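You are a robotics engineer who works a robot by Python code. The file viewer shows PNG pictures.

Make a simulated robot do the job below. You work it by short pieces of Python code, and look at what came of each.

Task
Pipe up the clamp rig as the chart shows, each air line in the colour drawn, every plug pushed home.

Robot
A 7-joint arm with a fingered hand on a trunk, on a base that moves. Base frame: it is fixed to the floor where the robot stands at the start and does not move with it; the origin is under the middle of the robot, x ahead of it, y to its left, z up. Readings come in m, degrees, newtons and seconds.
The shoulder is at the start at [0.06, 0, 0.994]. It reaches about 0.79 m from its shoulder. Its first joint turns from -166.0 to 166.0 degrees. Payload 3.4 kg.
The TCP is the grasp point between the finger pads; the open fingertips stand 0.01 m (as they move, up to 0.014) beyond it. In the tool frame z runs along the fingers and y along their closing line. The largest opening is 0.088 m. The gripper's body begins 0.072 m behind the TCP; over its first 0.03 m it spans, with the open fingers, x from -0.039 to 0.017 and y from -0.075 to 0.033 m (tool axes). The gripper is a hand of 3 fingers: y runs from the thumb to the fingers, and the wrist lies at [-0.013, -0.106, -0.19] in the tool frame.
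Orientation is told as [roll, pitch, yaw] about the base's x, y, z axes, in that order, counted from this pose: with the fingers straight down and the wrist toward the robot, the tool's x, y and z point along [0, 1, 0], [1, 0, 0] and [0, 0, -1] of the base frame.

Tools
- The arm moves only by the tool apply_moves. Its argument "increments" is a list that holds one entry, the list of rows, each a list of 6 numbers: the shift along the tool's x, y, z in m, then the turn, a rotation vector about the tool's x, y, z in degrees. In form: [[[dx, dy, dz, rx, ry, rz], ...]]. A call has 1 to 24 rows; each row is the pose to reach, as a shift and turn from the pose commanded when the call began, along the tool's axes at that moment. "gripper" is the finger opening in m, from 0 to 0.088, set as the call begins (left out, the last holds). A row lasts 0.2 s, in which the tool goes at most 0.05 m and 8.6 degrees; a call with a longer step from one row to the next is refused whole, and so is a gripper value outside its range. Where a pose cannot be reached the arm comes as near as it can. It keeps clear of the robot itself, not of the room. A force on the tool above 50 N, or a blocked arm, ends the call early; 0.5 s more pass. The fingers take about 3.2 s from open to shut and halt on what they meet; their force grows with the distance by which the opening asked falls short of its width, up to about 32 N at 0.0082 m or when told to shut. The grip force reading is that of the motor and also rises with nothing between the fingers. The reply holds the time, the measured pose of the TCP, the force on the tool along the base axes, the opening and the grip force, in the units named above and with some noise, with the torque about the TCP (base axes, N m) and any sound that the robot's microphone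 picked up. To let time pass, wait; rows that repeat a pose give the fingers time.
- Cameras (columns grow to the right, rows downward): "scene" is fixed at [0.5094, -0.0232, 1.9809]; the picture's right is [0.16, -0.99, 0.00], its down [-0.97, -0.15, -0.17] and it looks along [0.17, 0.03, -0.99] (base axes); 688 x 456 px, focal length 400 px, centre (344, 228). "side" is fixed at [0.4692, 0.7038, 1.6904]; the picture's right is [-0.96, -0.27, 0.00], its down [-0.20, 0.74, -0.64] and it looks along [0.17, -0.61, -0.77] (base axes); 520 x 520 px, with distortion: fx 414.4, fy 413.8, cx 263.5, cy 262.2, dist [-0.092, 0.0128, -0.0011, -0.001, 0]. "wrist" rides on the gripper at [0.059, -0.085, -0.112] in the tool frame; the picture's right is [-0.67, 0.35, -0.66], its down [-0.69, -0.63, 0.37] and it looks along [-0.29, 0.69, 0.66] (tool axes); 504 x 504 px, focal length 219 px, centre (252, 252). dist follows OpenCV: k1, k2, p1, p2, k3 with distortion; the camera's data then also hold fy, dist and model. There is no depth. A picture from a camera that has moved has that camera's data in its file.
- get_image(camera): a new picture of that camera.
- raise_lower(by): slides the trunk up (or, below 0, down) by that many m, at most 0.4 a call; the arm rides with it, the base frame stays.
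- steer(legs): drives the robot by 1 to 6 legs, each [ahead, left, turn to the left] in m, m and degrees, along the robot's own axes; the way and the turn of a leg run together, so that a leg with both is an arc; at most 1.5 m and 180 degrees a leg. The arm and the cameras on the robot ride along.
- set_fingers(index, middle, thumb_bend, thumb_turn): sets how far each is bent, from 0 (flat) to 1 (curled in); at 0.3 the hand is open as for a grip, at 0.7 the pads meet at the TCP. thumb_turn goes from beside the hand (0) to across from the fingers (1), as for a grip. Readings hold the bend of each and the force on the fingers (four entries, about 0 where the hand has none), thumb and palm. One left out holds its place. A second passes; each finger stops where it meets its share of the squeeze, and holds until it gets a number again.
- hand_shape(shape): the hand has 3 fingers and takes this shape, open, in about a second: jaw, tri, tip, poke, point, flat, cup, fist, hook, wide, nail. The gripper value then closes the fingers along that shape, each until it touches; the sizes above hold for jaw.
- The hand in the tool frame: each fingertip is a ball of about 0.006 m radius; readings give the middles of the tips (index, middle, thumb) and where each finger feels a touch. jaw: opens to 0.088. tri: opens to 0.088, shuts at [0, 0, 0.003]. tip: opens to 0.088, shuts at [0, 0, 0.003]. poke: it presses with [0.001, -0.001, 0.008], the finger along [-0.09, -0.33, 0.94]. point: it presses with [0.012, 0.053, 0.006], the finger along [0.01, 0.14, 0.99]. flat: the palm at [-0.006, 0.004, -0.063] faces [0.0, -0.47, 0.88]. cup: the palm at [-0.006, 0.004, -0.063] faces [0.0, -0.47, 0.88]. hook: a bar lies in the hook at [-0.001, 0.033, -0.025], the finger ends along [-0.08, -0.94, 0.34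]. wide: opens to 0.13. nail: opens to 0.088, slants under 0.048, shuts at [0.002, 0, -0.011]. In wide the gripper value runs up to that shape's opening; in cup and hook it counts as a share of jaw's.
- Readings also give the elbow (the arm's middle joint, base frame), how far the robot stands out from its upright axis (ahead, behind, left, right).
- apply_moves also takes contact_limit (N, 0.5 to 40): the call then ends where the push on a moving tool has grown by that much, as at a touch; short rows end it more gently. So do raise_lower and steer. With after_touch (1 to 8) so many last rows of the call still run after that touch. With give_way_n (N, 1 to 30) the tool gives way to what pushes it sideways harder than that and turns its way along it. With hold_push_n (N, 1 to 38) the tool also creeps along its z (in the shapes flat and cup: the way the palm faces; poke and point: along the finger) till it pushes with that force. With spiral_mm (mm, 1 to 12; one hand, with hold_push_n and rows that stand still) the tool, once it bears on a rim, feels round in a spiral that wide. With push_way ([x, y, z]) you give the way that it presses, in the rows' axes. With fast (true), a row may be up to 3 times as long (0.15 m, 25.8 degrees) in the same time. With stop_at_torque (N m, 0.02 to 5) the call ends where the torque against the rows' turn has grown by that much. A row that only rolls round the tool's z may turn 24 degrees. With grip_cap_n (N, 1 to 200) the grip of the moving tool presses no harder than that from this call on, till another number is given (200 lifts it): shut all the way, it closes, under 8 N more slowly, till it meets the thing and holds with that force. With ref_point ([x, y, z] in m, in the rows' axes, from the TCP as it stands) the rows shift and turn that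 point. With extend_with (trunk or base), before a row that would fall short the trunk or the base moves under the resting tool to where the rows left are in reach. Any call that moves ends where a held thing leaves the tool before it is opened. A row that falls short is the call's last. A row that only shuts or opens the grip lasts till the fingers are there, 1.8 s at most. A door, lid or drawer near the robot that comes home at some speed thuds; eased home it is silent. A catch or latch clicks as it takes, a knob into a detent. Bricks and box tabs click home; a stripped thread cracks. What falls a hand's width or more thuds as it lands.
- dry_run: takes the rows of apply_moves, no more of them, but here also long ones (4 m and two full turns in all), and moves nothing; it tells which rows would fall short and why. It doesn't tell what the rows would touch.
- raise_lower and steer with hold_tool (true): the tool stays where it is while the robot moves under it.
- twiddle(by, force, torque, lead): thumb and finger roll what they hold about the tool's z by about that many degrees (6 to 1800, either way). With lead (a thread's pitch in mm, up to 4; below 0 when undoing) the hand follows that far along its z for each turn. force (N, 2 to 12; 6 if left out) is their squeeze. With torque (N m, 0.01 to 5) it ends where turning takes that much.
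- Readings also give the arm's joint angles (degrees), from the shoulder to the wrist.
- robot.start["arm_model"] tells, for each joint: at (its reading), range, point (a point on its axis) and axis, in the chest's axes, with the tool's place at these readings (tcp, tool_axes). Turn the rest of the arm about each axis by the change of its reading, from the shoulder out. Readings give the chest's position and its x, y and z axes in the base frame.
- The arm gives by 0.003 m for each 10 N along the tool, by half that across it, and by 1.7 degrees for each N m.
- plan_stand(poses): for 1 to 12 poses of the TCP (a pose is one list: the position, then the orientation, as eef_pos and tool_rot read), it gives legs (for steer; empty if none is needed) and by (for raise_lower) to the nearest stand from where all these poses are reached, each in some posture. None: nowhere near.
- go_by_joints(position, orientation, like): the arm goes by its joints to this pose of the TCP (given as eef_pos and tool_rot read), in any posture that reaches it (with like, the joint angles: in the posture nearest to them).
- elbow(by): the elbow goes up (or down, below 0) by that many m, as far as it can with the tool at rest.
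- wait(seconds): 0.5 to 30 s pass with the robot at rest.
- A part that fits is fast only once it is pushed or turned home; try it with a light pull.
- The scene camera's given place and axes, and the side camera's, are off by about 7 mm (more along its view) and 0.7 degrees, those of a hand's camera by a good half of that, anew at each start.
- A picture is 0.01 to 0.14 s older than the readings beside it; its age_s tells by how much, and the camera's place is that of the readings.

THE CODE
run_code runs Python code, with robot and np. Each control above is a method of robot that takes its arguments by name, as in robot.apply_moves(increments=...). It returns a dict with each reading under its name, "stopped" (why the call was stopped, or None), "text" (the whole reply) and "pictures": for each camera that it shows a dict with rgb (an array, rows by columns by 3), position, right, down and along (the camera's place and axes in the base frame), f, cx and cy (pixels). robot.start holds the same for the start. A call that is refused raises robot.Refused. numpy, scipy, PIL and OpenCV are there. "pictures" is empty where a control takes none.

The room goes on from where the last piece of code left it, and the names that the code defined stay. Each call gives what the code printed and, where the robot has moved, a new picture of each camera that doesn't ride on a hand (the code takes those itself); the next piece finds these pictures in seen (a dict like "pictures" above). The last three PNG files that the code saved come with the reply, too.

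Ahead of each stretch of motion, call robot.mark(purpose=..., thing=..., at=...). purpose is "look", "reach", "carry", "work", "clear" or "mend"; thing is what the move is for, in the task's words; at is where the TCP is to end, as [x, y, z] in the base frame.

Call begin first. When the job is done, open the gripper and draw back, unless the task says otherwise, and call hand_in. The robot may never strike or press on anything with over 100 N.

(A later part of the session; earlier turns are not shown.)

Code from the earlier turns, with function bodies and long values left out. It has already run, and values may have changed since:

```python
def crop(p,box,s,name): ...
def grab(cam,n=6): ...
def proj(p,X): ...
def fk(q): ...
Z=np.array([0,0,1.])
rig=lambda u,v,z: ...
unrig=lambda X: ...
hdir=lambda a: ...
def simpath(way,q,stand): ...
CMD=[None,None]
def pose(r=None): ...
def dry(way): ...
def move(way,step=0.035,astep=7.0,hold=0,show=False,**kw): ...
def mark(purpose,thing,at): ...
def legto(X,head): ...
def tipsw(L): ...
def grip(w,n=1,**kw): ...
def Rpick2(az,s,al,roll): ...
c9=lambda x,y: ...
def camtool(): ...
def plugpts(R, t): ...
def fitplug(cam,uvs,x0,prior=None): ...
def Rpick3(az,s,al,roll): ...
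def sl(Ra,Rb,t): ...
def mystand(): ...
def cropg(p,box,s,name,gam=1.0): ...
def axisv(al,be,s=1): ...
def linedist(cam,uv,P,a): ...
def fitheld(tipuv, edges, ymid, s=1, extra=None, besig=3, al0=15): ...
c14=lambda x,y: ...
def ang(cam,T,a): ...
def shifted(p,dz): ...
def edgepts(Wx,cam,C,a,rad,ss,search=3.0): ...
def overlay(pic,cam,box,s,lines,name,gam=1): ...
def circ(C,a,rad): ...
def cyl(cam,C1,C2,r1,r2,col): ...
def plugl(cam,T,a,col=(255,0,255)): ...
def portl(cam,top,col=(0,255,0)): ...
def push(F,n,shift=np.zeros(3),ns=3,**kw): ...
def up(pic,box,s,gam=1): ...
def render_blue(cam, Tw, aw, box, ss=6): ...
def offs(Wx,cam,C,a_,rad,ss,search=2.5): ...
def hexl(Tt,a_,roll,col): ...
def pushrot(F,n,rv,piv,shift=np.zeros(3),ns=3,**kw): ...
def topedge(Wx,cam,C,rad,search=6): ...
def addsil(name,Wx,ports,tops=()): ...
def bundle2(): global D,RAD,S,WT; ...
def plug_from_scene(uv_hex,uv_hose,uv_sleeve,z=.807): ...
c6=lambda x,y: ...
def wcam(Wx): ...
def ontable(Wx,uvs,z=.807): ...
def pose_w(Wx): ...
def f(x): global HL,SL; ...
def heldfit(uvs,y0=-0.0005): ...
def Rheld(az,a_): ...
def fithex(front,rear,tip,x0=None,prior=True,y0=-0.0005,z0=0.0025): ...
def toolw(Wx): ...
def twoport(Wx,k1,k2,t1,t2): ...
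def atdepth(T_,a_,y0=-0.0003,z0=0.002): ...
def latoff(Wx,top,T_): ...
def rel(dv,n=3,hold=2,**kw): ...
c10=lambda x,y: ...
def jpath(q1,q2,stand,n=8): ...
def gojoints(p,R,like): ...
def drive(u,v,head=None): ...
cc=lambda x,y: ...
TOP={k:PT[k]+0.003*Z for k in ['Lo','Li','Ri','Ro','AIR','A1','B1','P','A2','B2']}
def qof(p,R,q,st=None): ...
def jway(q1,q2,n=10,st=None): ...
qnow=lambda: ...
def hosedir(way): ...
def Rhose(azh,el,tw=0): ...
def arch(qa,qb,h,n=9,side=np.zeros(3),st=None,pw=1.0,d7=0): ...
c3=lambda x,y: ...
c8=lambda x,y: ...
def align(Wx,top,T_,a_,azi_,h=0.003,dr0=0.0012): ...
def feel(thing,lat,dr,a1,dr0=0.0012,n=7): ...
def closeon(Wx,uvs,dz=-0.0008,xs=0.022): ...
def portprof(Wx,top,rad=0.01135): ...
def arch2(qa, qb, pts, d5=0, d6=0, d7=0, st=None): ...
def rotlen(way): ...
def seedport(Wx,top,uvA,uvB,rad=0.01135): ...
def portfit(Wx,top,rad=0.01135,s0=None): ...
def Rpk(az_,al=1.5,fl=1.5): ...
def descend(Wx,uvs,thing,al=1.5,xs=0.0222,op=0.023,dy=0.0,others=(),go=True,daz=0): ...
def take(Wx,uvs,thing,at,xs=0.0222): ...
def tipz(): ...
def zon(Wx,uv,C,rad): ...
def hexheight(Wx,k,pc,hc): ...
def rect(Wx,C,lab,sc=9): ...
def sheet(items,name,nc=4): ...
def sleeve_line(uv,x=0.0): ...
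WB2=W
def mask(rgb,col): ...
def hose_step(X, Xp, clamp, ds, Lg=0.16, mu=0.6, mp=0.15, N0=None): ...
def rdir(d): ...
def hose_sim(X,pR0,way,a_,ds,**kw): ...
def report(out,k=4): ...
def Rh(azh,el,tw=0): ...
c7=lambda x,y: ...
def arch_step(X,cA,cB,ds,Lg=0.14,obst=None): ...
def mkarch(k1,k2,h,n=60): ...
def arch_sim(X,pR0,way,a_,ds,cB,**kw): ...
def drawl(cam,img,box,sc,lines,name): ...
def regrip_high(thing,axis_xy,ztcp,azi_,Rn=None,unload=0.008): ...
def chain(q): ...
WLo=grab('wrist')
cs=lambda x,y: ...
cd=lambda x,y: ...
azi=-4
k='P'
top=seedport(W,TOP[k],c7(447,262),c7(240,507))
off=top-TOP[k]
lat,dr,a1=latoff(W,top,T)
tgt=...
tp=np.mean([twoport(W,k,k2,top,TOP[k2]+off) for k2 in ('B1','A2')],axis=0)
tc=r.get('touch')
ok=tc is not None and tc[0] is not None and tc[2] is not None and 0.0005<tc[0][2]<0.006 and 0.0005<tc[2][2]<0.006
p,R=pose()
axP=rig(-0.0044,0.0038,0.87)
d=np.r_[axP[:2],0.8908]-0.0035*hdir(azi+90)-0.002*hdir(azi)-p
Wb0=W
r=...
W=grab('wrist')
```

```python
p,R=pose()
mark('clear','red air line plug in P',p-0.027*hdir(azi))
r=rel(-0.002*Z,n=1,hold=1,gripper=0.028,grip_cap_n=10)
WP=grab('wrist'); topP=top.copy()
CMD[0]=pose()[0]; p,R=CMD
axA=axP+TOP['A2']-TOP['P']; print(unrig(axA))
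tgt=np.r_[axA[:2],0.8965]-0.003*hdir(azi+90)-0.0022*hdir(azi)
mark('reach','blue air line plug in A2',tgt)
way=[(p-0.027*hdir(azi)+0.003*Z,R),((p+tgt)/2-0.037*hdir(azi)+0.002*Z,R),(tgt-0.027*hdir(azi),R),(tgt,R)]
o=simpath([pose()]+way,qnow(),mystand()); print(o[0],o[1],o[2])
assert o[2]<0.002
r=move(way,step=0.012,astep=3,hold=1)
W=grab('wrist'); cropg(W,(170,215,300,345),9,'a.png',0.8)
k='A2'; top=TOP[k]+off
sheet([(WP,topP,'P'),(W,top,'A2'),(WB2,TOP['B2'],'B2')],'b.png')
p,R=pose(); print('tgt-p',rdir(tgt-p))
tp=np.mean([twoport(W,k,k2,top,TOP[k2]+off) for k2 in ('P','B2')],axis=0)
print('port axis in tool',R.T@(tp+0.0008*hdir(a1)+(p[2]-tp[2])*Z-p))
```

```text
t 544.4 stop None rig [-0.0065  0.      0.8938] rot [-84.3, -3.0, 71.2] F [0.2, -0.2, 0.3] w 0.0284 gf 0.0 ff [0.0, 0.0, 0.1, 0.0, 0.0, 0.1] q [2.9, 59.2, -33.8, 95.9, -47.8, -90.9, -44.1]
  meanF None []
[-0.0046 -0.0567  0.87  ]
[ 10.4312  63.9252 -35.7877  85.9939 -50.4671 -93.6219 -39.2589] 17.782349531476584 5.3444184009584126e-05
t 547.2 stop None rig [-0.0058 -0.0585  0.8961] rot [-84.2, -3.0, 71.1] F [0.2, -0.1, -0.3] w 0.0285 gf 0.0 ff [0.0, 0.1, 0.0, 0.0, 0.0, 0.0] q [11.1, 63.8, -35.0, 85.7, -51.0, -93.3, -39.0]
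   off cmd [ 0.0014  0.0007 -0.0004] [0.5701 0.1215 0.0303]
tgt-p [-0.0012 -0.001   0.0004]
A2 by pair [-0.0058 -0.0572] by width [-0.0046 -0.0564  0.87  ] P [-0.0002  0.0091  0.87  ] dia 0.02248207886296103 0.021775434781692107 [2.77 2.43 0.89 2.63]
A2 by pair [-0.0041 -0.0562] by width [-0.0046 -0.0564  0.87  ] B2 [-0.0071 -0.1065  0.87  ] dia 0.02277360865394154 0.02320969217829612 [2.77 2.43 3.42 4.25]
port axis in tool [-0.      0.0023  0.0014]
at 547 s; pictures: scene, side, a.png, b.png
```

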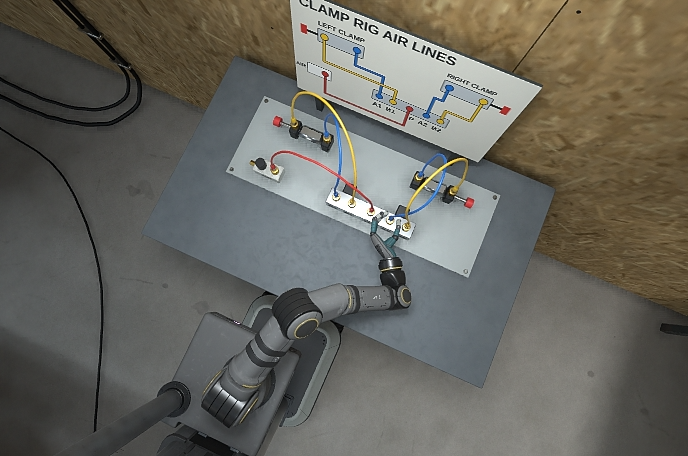

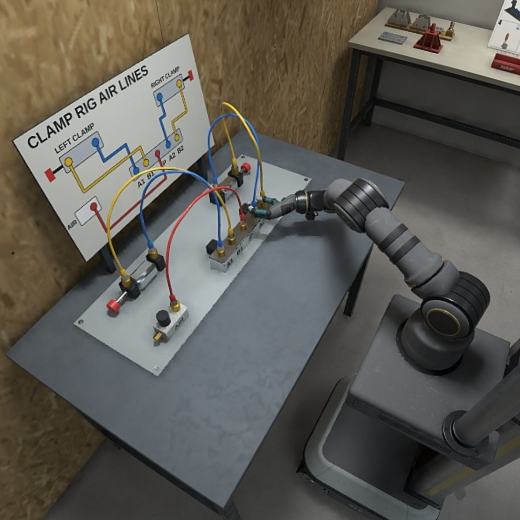

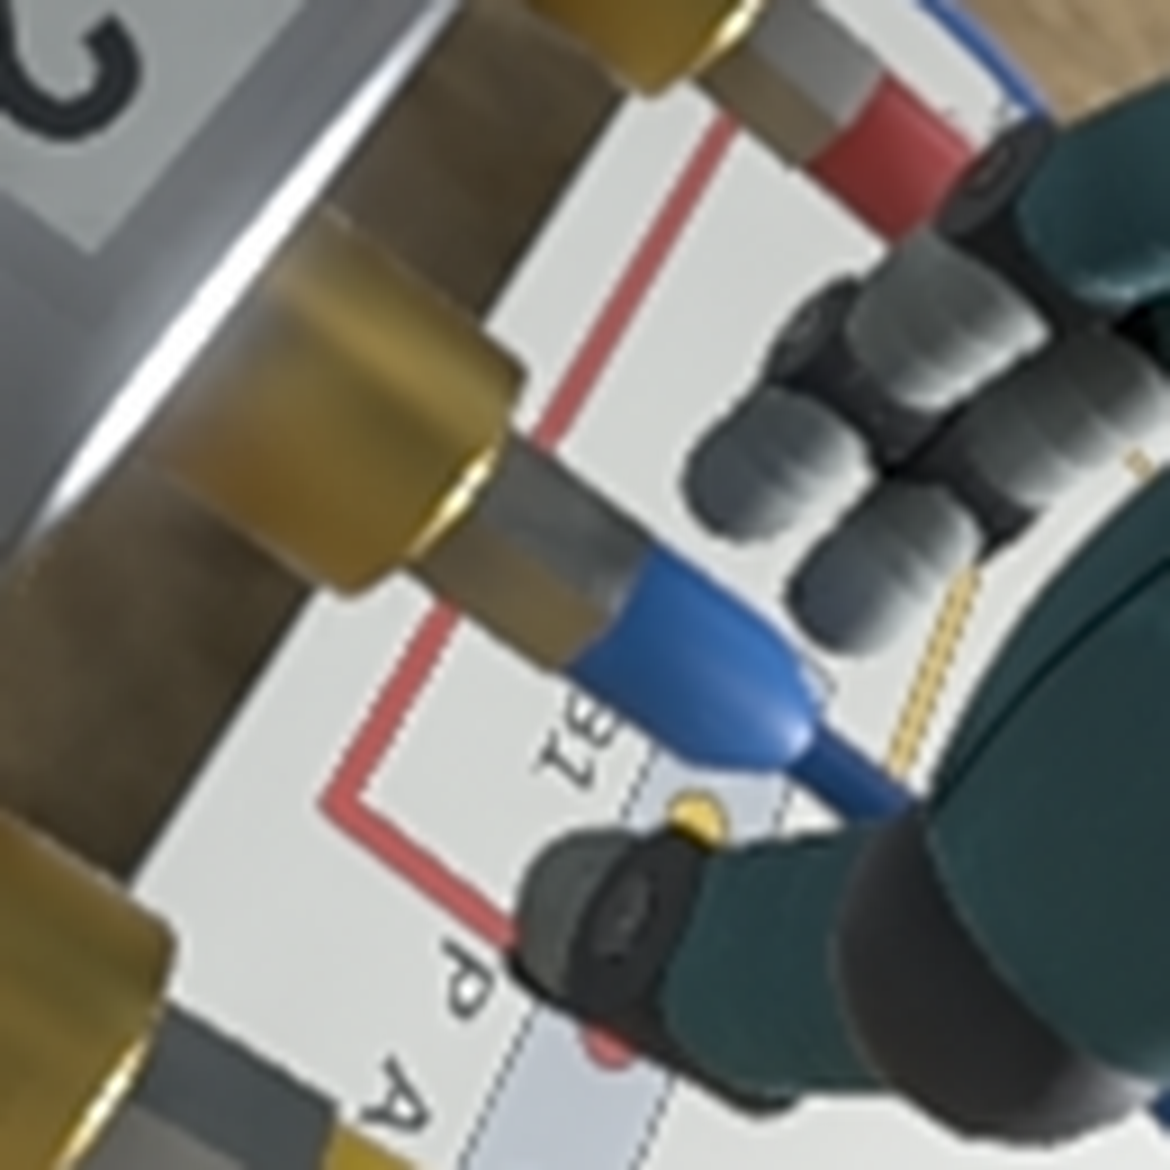

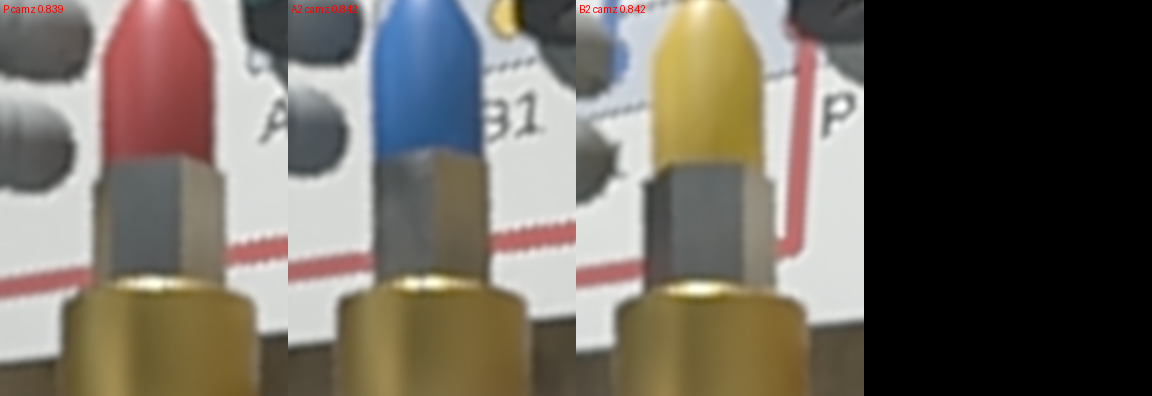

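```python
WA0=W
CMD[0]=pose()[0]
r=rel(0.0012*Z-0.0008*hdir(azi),n=1,hold=2,gripper=0.0,grip_cap_n=10); print(r['fingertips'],r.get('touch'))
tc=r.get('touch')
ok=tc is not None and tc[0] is not None and tc[2] is not None and 0.0005<tc[0][2]<0.006 and 0.0005<tc[2][2]<0.006
if ok:
    p,R=pose()
    mark('work','press the blue air line plug fully home in A2',p-0.004*Z)
    r=push(21,9,-0.001*hdir(azi+90),4,grip_cap_n=22)
    print(r['fingertips'],r['torque'],[l for l in r['text'].split('\n') if 'heard' in l])
W=grab('wrist'); cropg(W,(170,215,300,345),9,'a.png',0.8)
sheet([(WA0,top,'A2 before'),(W,top,'A2'),(WB2,TOP['B2'],'B2')],'b.png')
```

```text
t 548.4 stop None rig [-0.0072 -0.06    0.8972] rot [-84.3, -3.0, 71.1] F [0.5, -0.2, -0.5] w 0.0093 gf 10.1 ff [1.3, 1.2, 0.0, 0.0, 2.6, 0.1] q [11.0, 63.6, -35.1, 86.0, -51.1, -93.4, -39.0]
  meanF [-0.08, 0.08, -0.04] []
[[0.0053, 0.0118, 0.0035], [-0.0092, 0.0085, 0.0041], [0.0006, -0.0124, 0.0035]] [[0.0058, 0.0083, 0.002], [-0.0071, 0.0046, 0.0032], [0.0002, -0.0075, 0.0042]]
t 550.3 stop None rig [-0.0079 -0.0594  0.8913] rot [-85.1, -2.8, 71.2] F [2.3, -0.4, 18.5] w 0.0063 gf 22.2 ff [15.0, 13.4, 0.1, 0.0, 21.4, 0.0] q [11.6, 65.3, -34.4, 84.7, -50.4, -93.8, -40.2]
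  meanF [1.8, 0.31, 17.4] touch [[0.0006, 0.0068, 0.0022], [-0.0068, 0.0065, 0.0041], [-0.0034, -0.0074, 0.0021]] | []
[[0.0012, 0.0097, 0.0015], [-0.0092, 0.0101, 0.004], [-0.0039, -0.0113, 0.0023]] [0.06, -0.07, -0.03] []
at 550 s; pictures: scene, side, a.png, b.png
```

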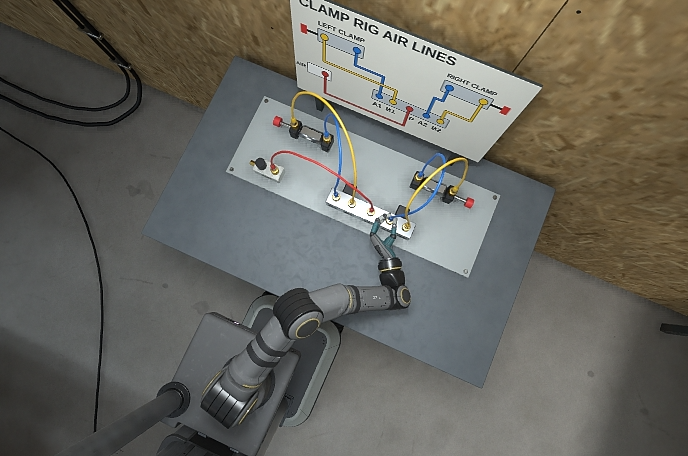

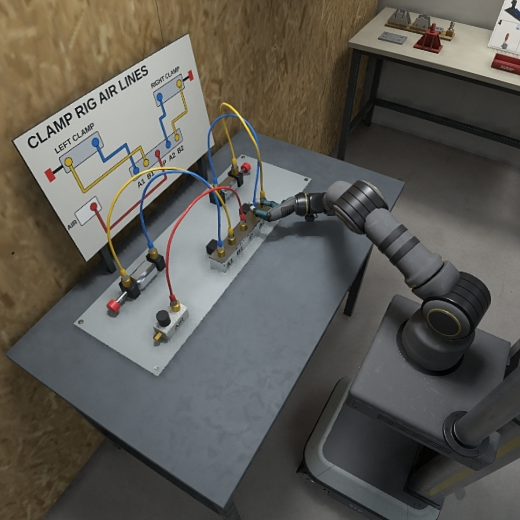

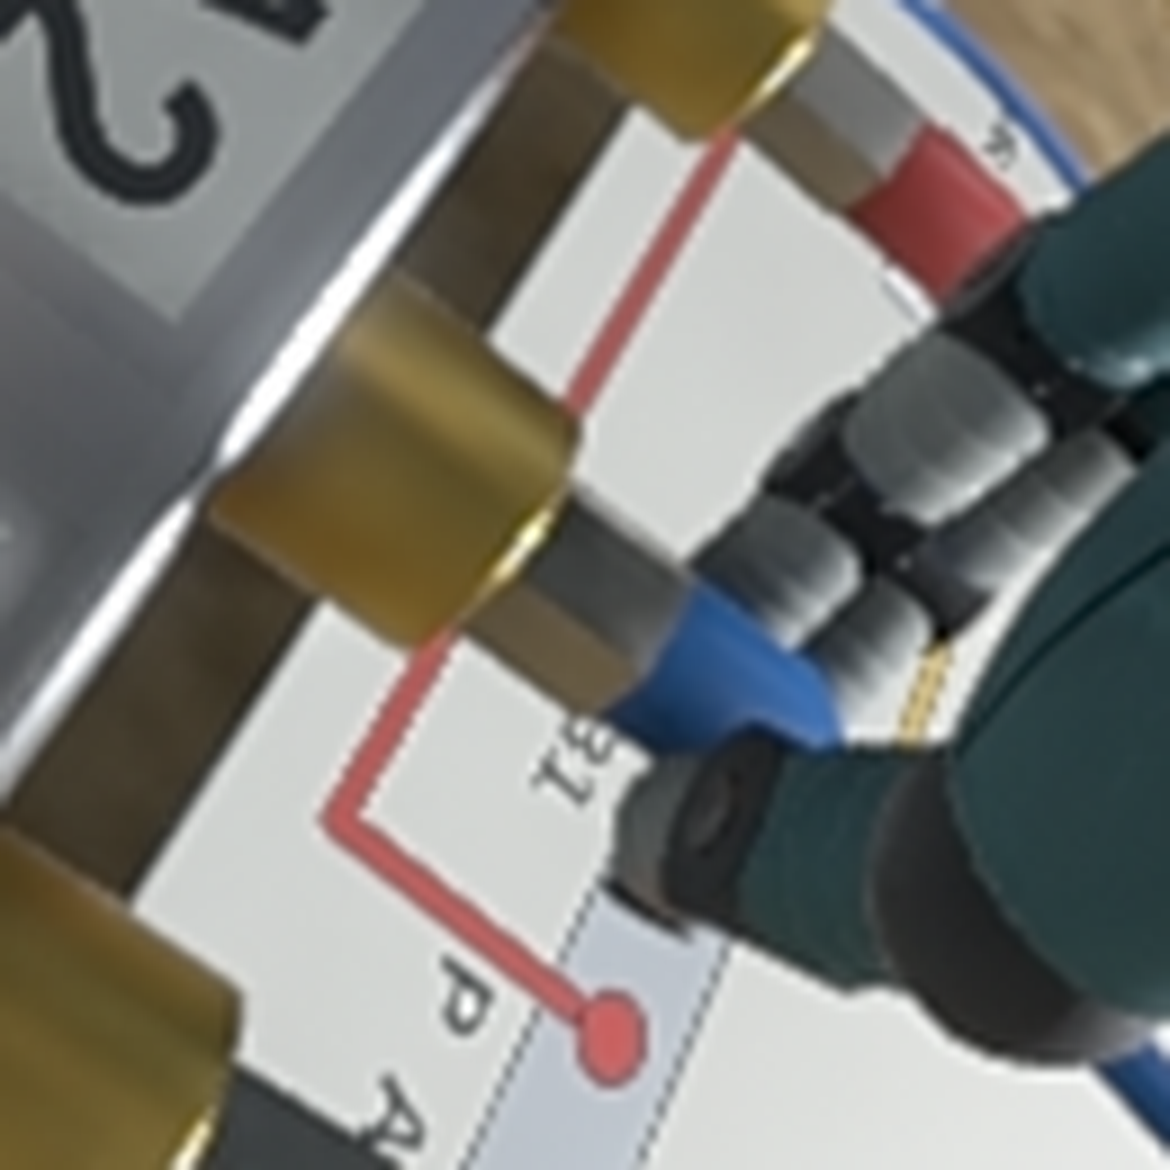

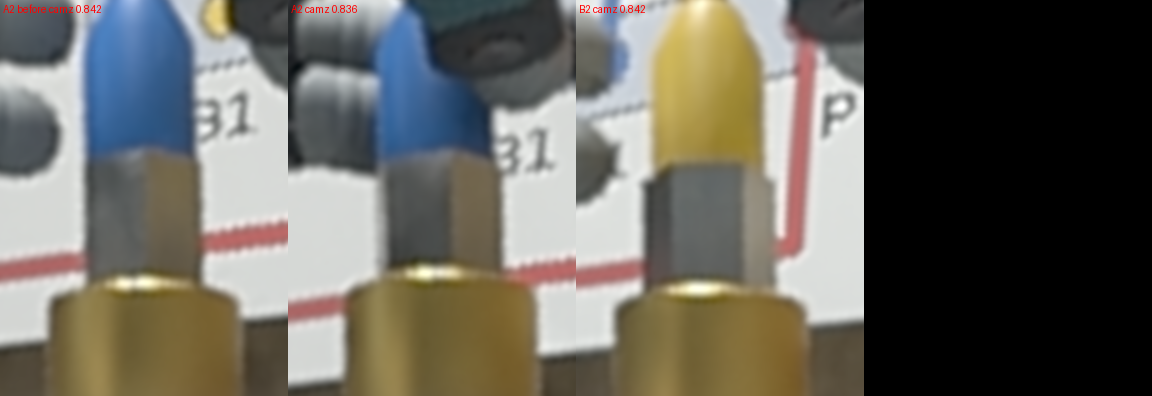

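```python
p,R=pose(); E1=rig(-0.085,-0.055,0.928); E2=rig(-0.15,-0.05,1.0)
mark('clear','blue air line plug in A2',E2)
r=rel(0.007*Z+0.0005*hdir(azi+90),n=2,hold=1,gripper=0.028,grip_cap_n=10)
WA2=grab('wrist')
CMD[0]=pose()[0]; p,R=CMD
way=[(p-0.035*hdir(azi)+0.01*Z,R),(E1,R)]
o=simpath([pose()]+way+[(E2,R)],qnow(),mystand()); print(o[0],o[1],o[2])
assert o[2]<0.002
r=move(way,step=0.022,hold=1)
W=grab('wrist'); cropg(W,(0,0,504,504),2,'c.png',0.8)
items=[]
for k_ in ['Lo','Li','Ri','Ro','AIR','A1','B1','P','A2','B2']:
    uv=proj(W,TOP[k_])[0]; print(k_,uv)
    if 8<uv[0]<496 and 8<uv[1]<496: items.append((W,TOP[k_],k_))
sheet(items,'b.png',nc=5)
```

```text
t 551.6 stop None rig [-0.0082 -0.0593  0.8883] rot [-84.3, -2.7, 71.1] F [0.3, 0.0, 0.0] w 0.0285 gf 0.0 ff [0.0, 0.0, 0.0, 0.0, 0.0, 0.0] q [11.4, 64.9, -34.6, 85.2, -50.9, -93.4, -39.8]
  meanF None []
[   2.4322   35.1195  -52.69    121.4174  -69.1529 -104.9213  -44.4675] 10.078714501946479 8.694980128692091e-05
t 553.1 stop None rig [-0.0838 -0.0548  0.9279] rot [-84.3, -2.7, 71.1] F [-0.5, 0.0, 0.1] w 0.0286 gf 0.2 ff [0.0, 0.0, 0.1, 0.0, 0.0, 0.0] q [8.3, 52.0, -40.5, 106.5, -57.8, -101.8, -45.4]
   off cmd [ 0.0012 -0.0002 -0.0001] [0.254  0.1242 0.0249]
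Lo [235.1788 182.7879]
Li [215.4095 206.62  ]
Ri [111.8891 331.4155]
Ro [ 30.8688 429.0868]
AIR [270.9569 134.5488]
A1 [227.7495 184.5019]
B1 [210.3659 204.5994]
P [183.142  236.0735]
A2 [144.6657 280.5568]
B2 [ 99.1922 333.1297]
at 553 s; pictures: scene, side, c.png, b.png
```

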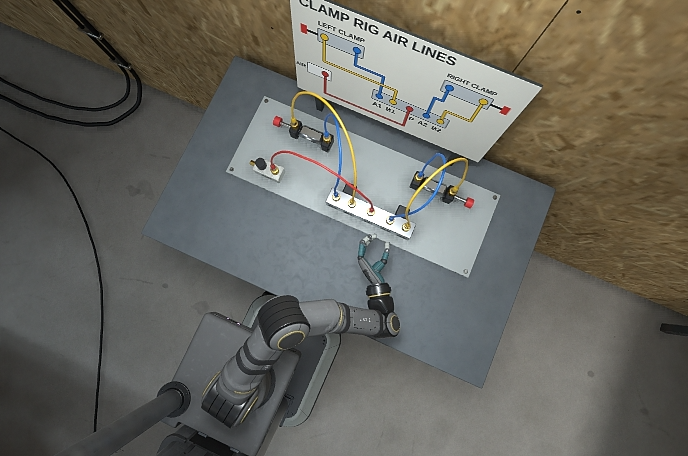

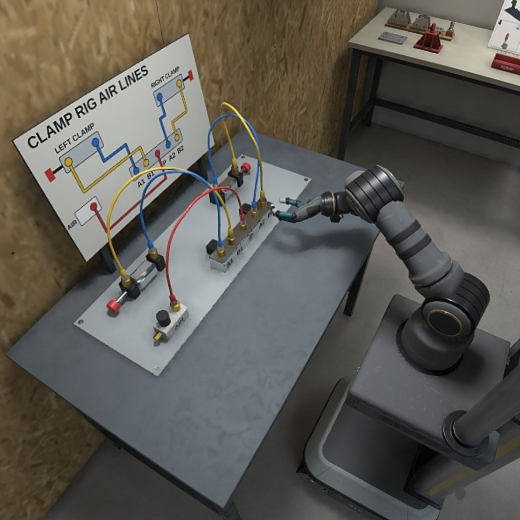

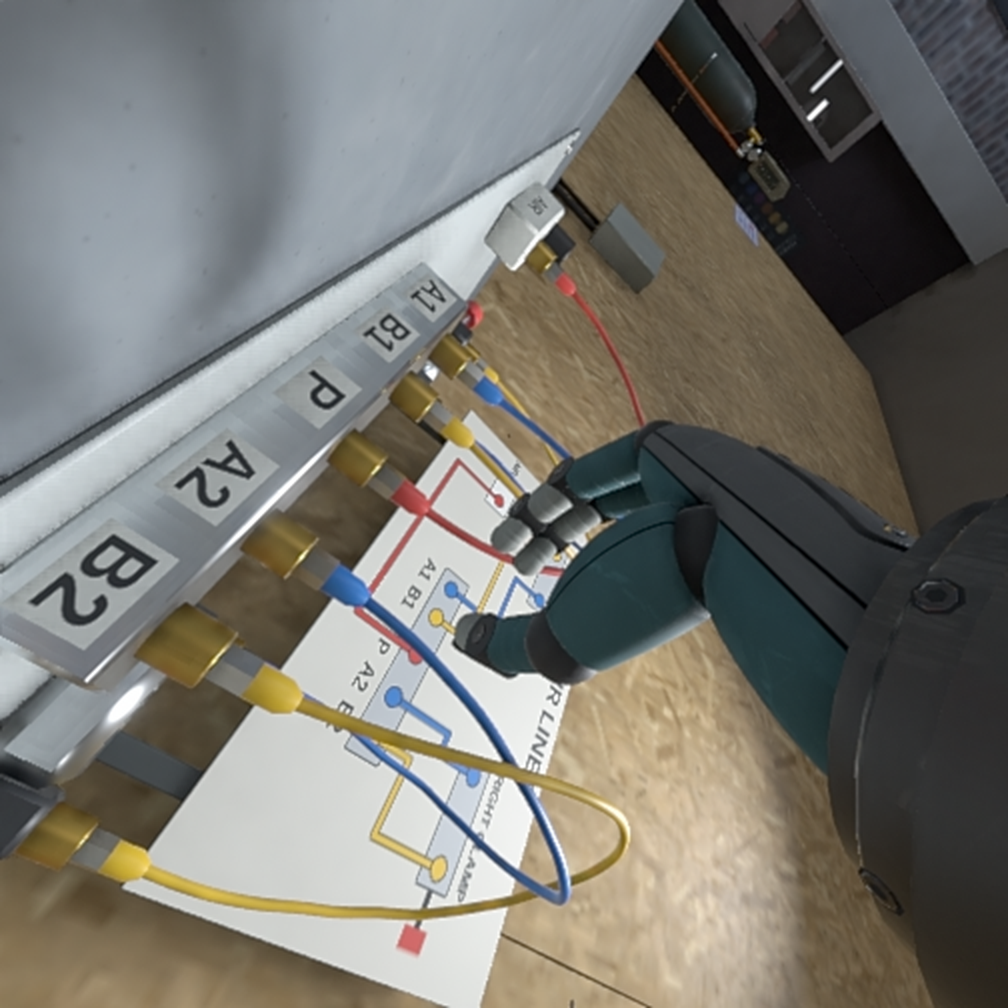

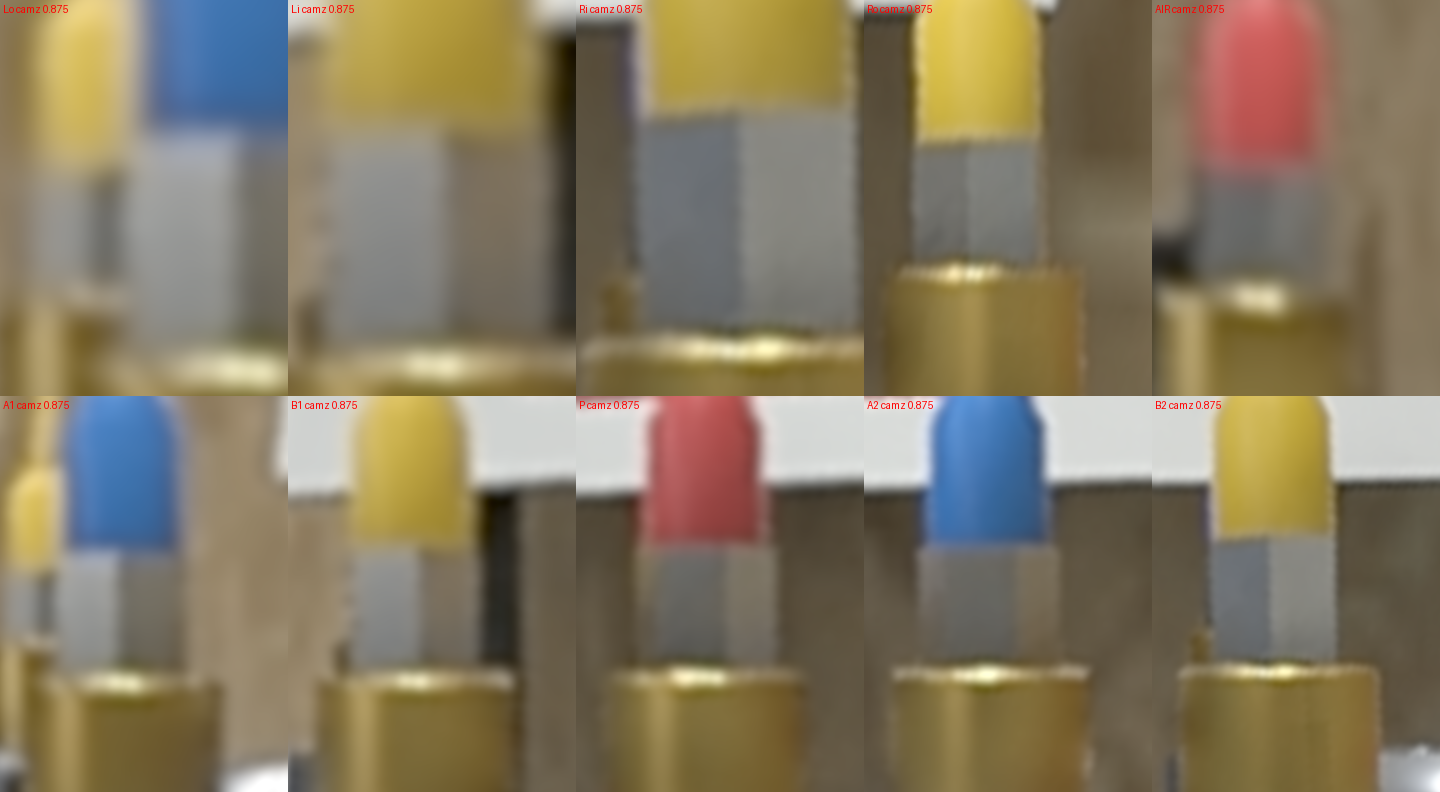

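```python
Wlev=W
r=move([(E2,CMD[1])],step=0.025,gripper=0.07,hold=1)
W=grab('wrist')
sheet([(WLo,TOP['Li'],'Li earlier'),(WP,TOP['Ri'],'Ri earlier')]+[(W,TOP[k_],k_) for k_ in ['Lo','Li','Ri','Ro']],'b.png',nc=6)
Sx=grab('scene'); crop(Sx,(210,0,550,290),4,'s.png')
Dx=grab('side'); crop(Dx,(0,30,340,380),3,'d.png')
```

```text
t 554.8 stop None rig [-0.1486 -0.0516  1.0005] rot [-84.3, -2.7, 71.1] F [-0.4, 0.2, 0.2] w 0.0691 gf 0.0 ff [0.1, 0.0, 0.0, 0.1, 0.0, 0.1] q [6.4, 32.8, -48.0, 120.9, -71.4, -102.1, -44.9]
   off cmd [ 0.001  -0.0019  0.0005] [0.254  0.1242 0.0249]
at 555 s; pictures: scene, side, b.png, s.png, d.png
```

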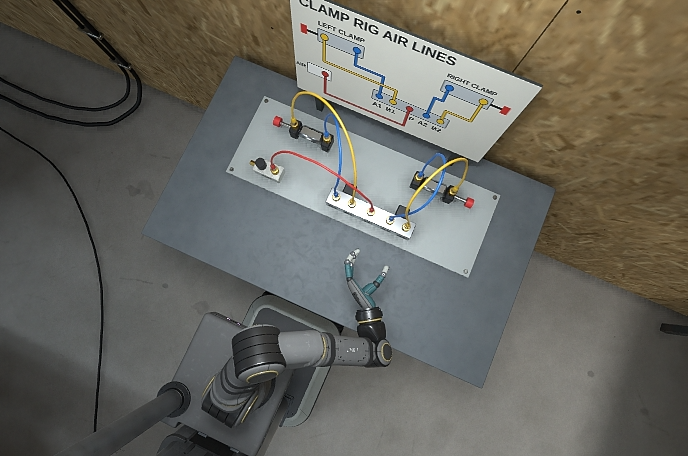

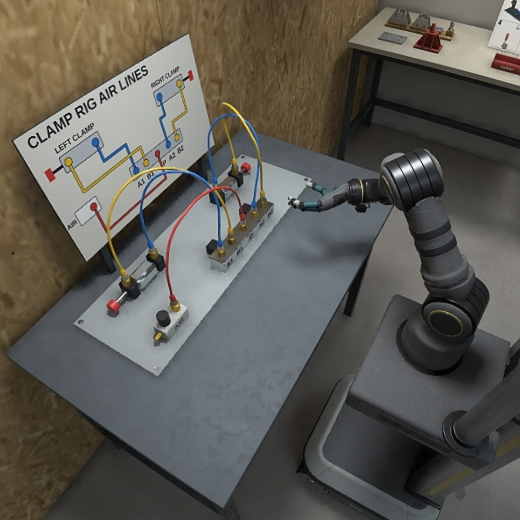

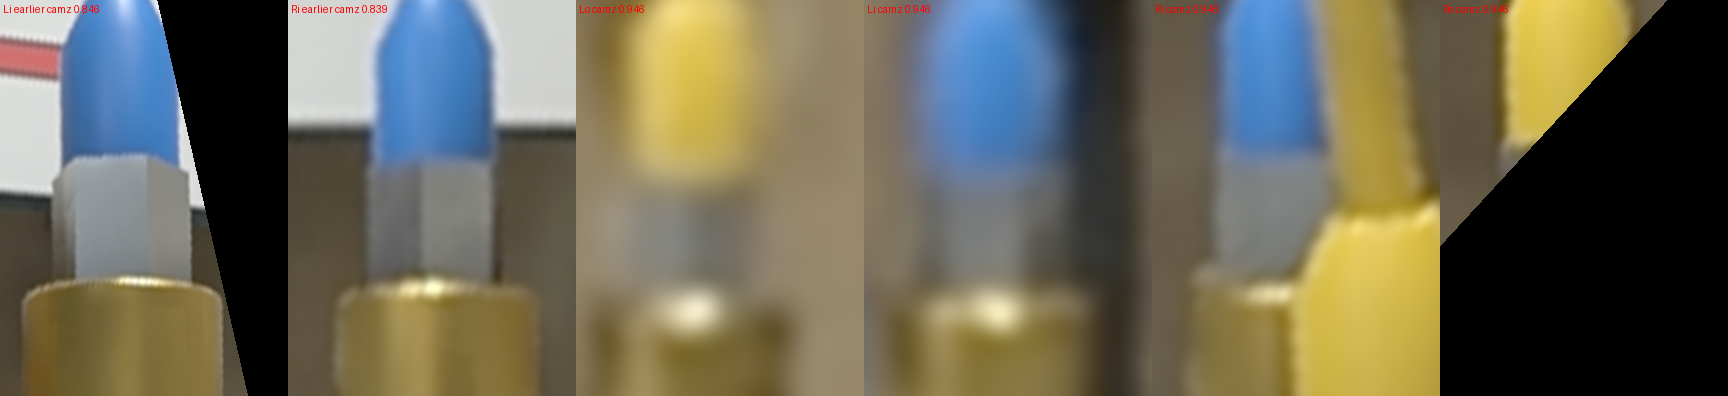

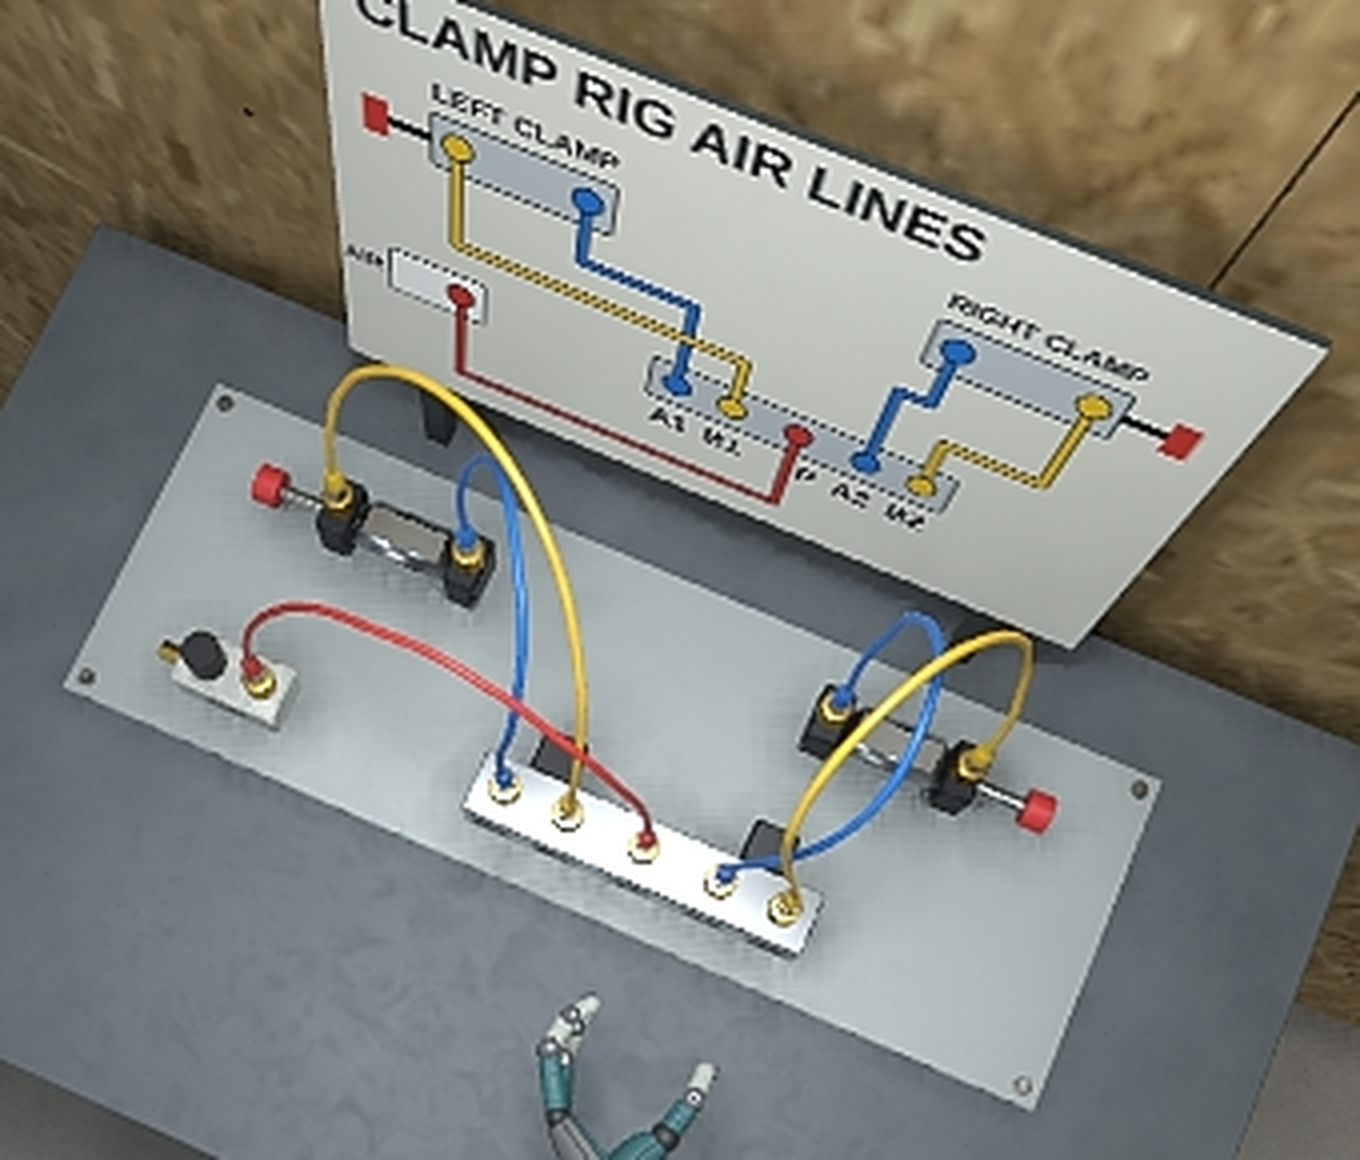

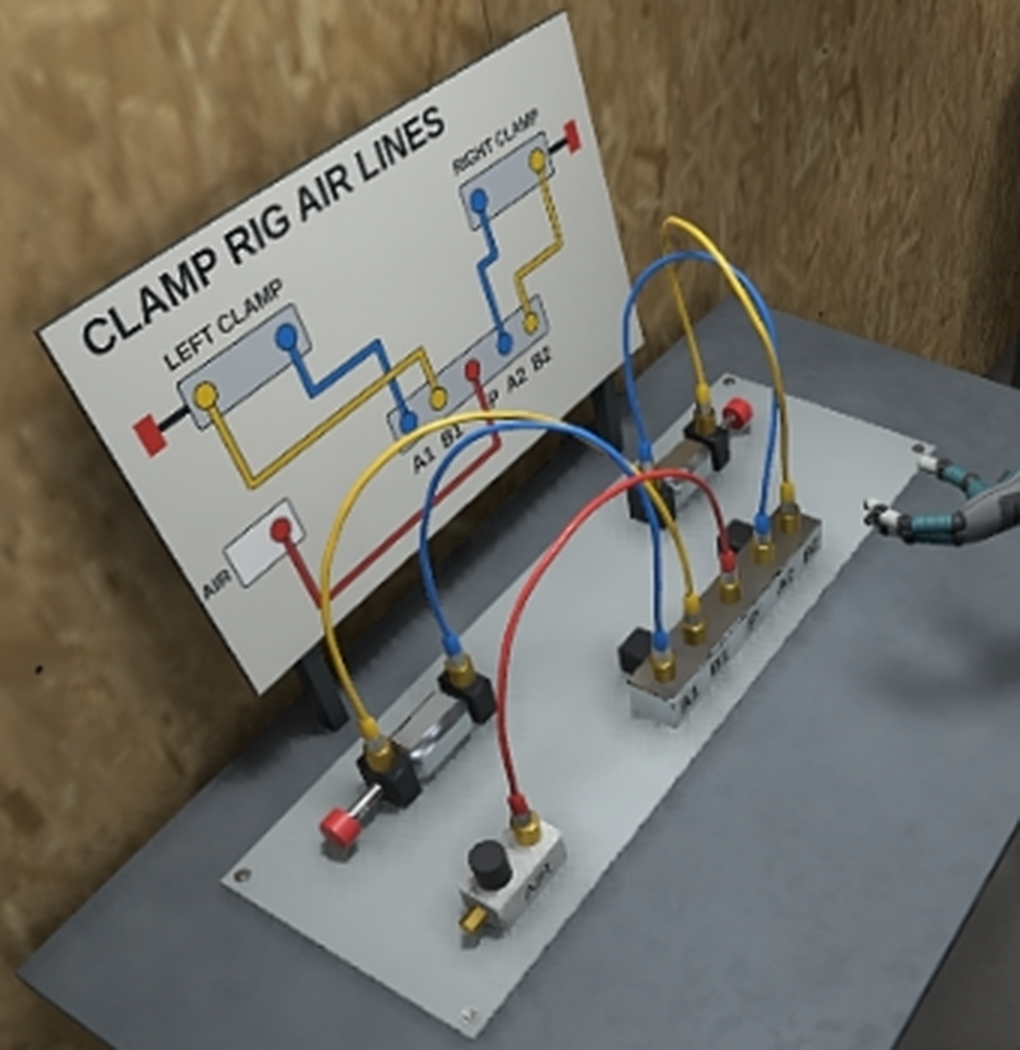

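Request:
hand_in()

```text
Handed in.
```

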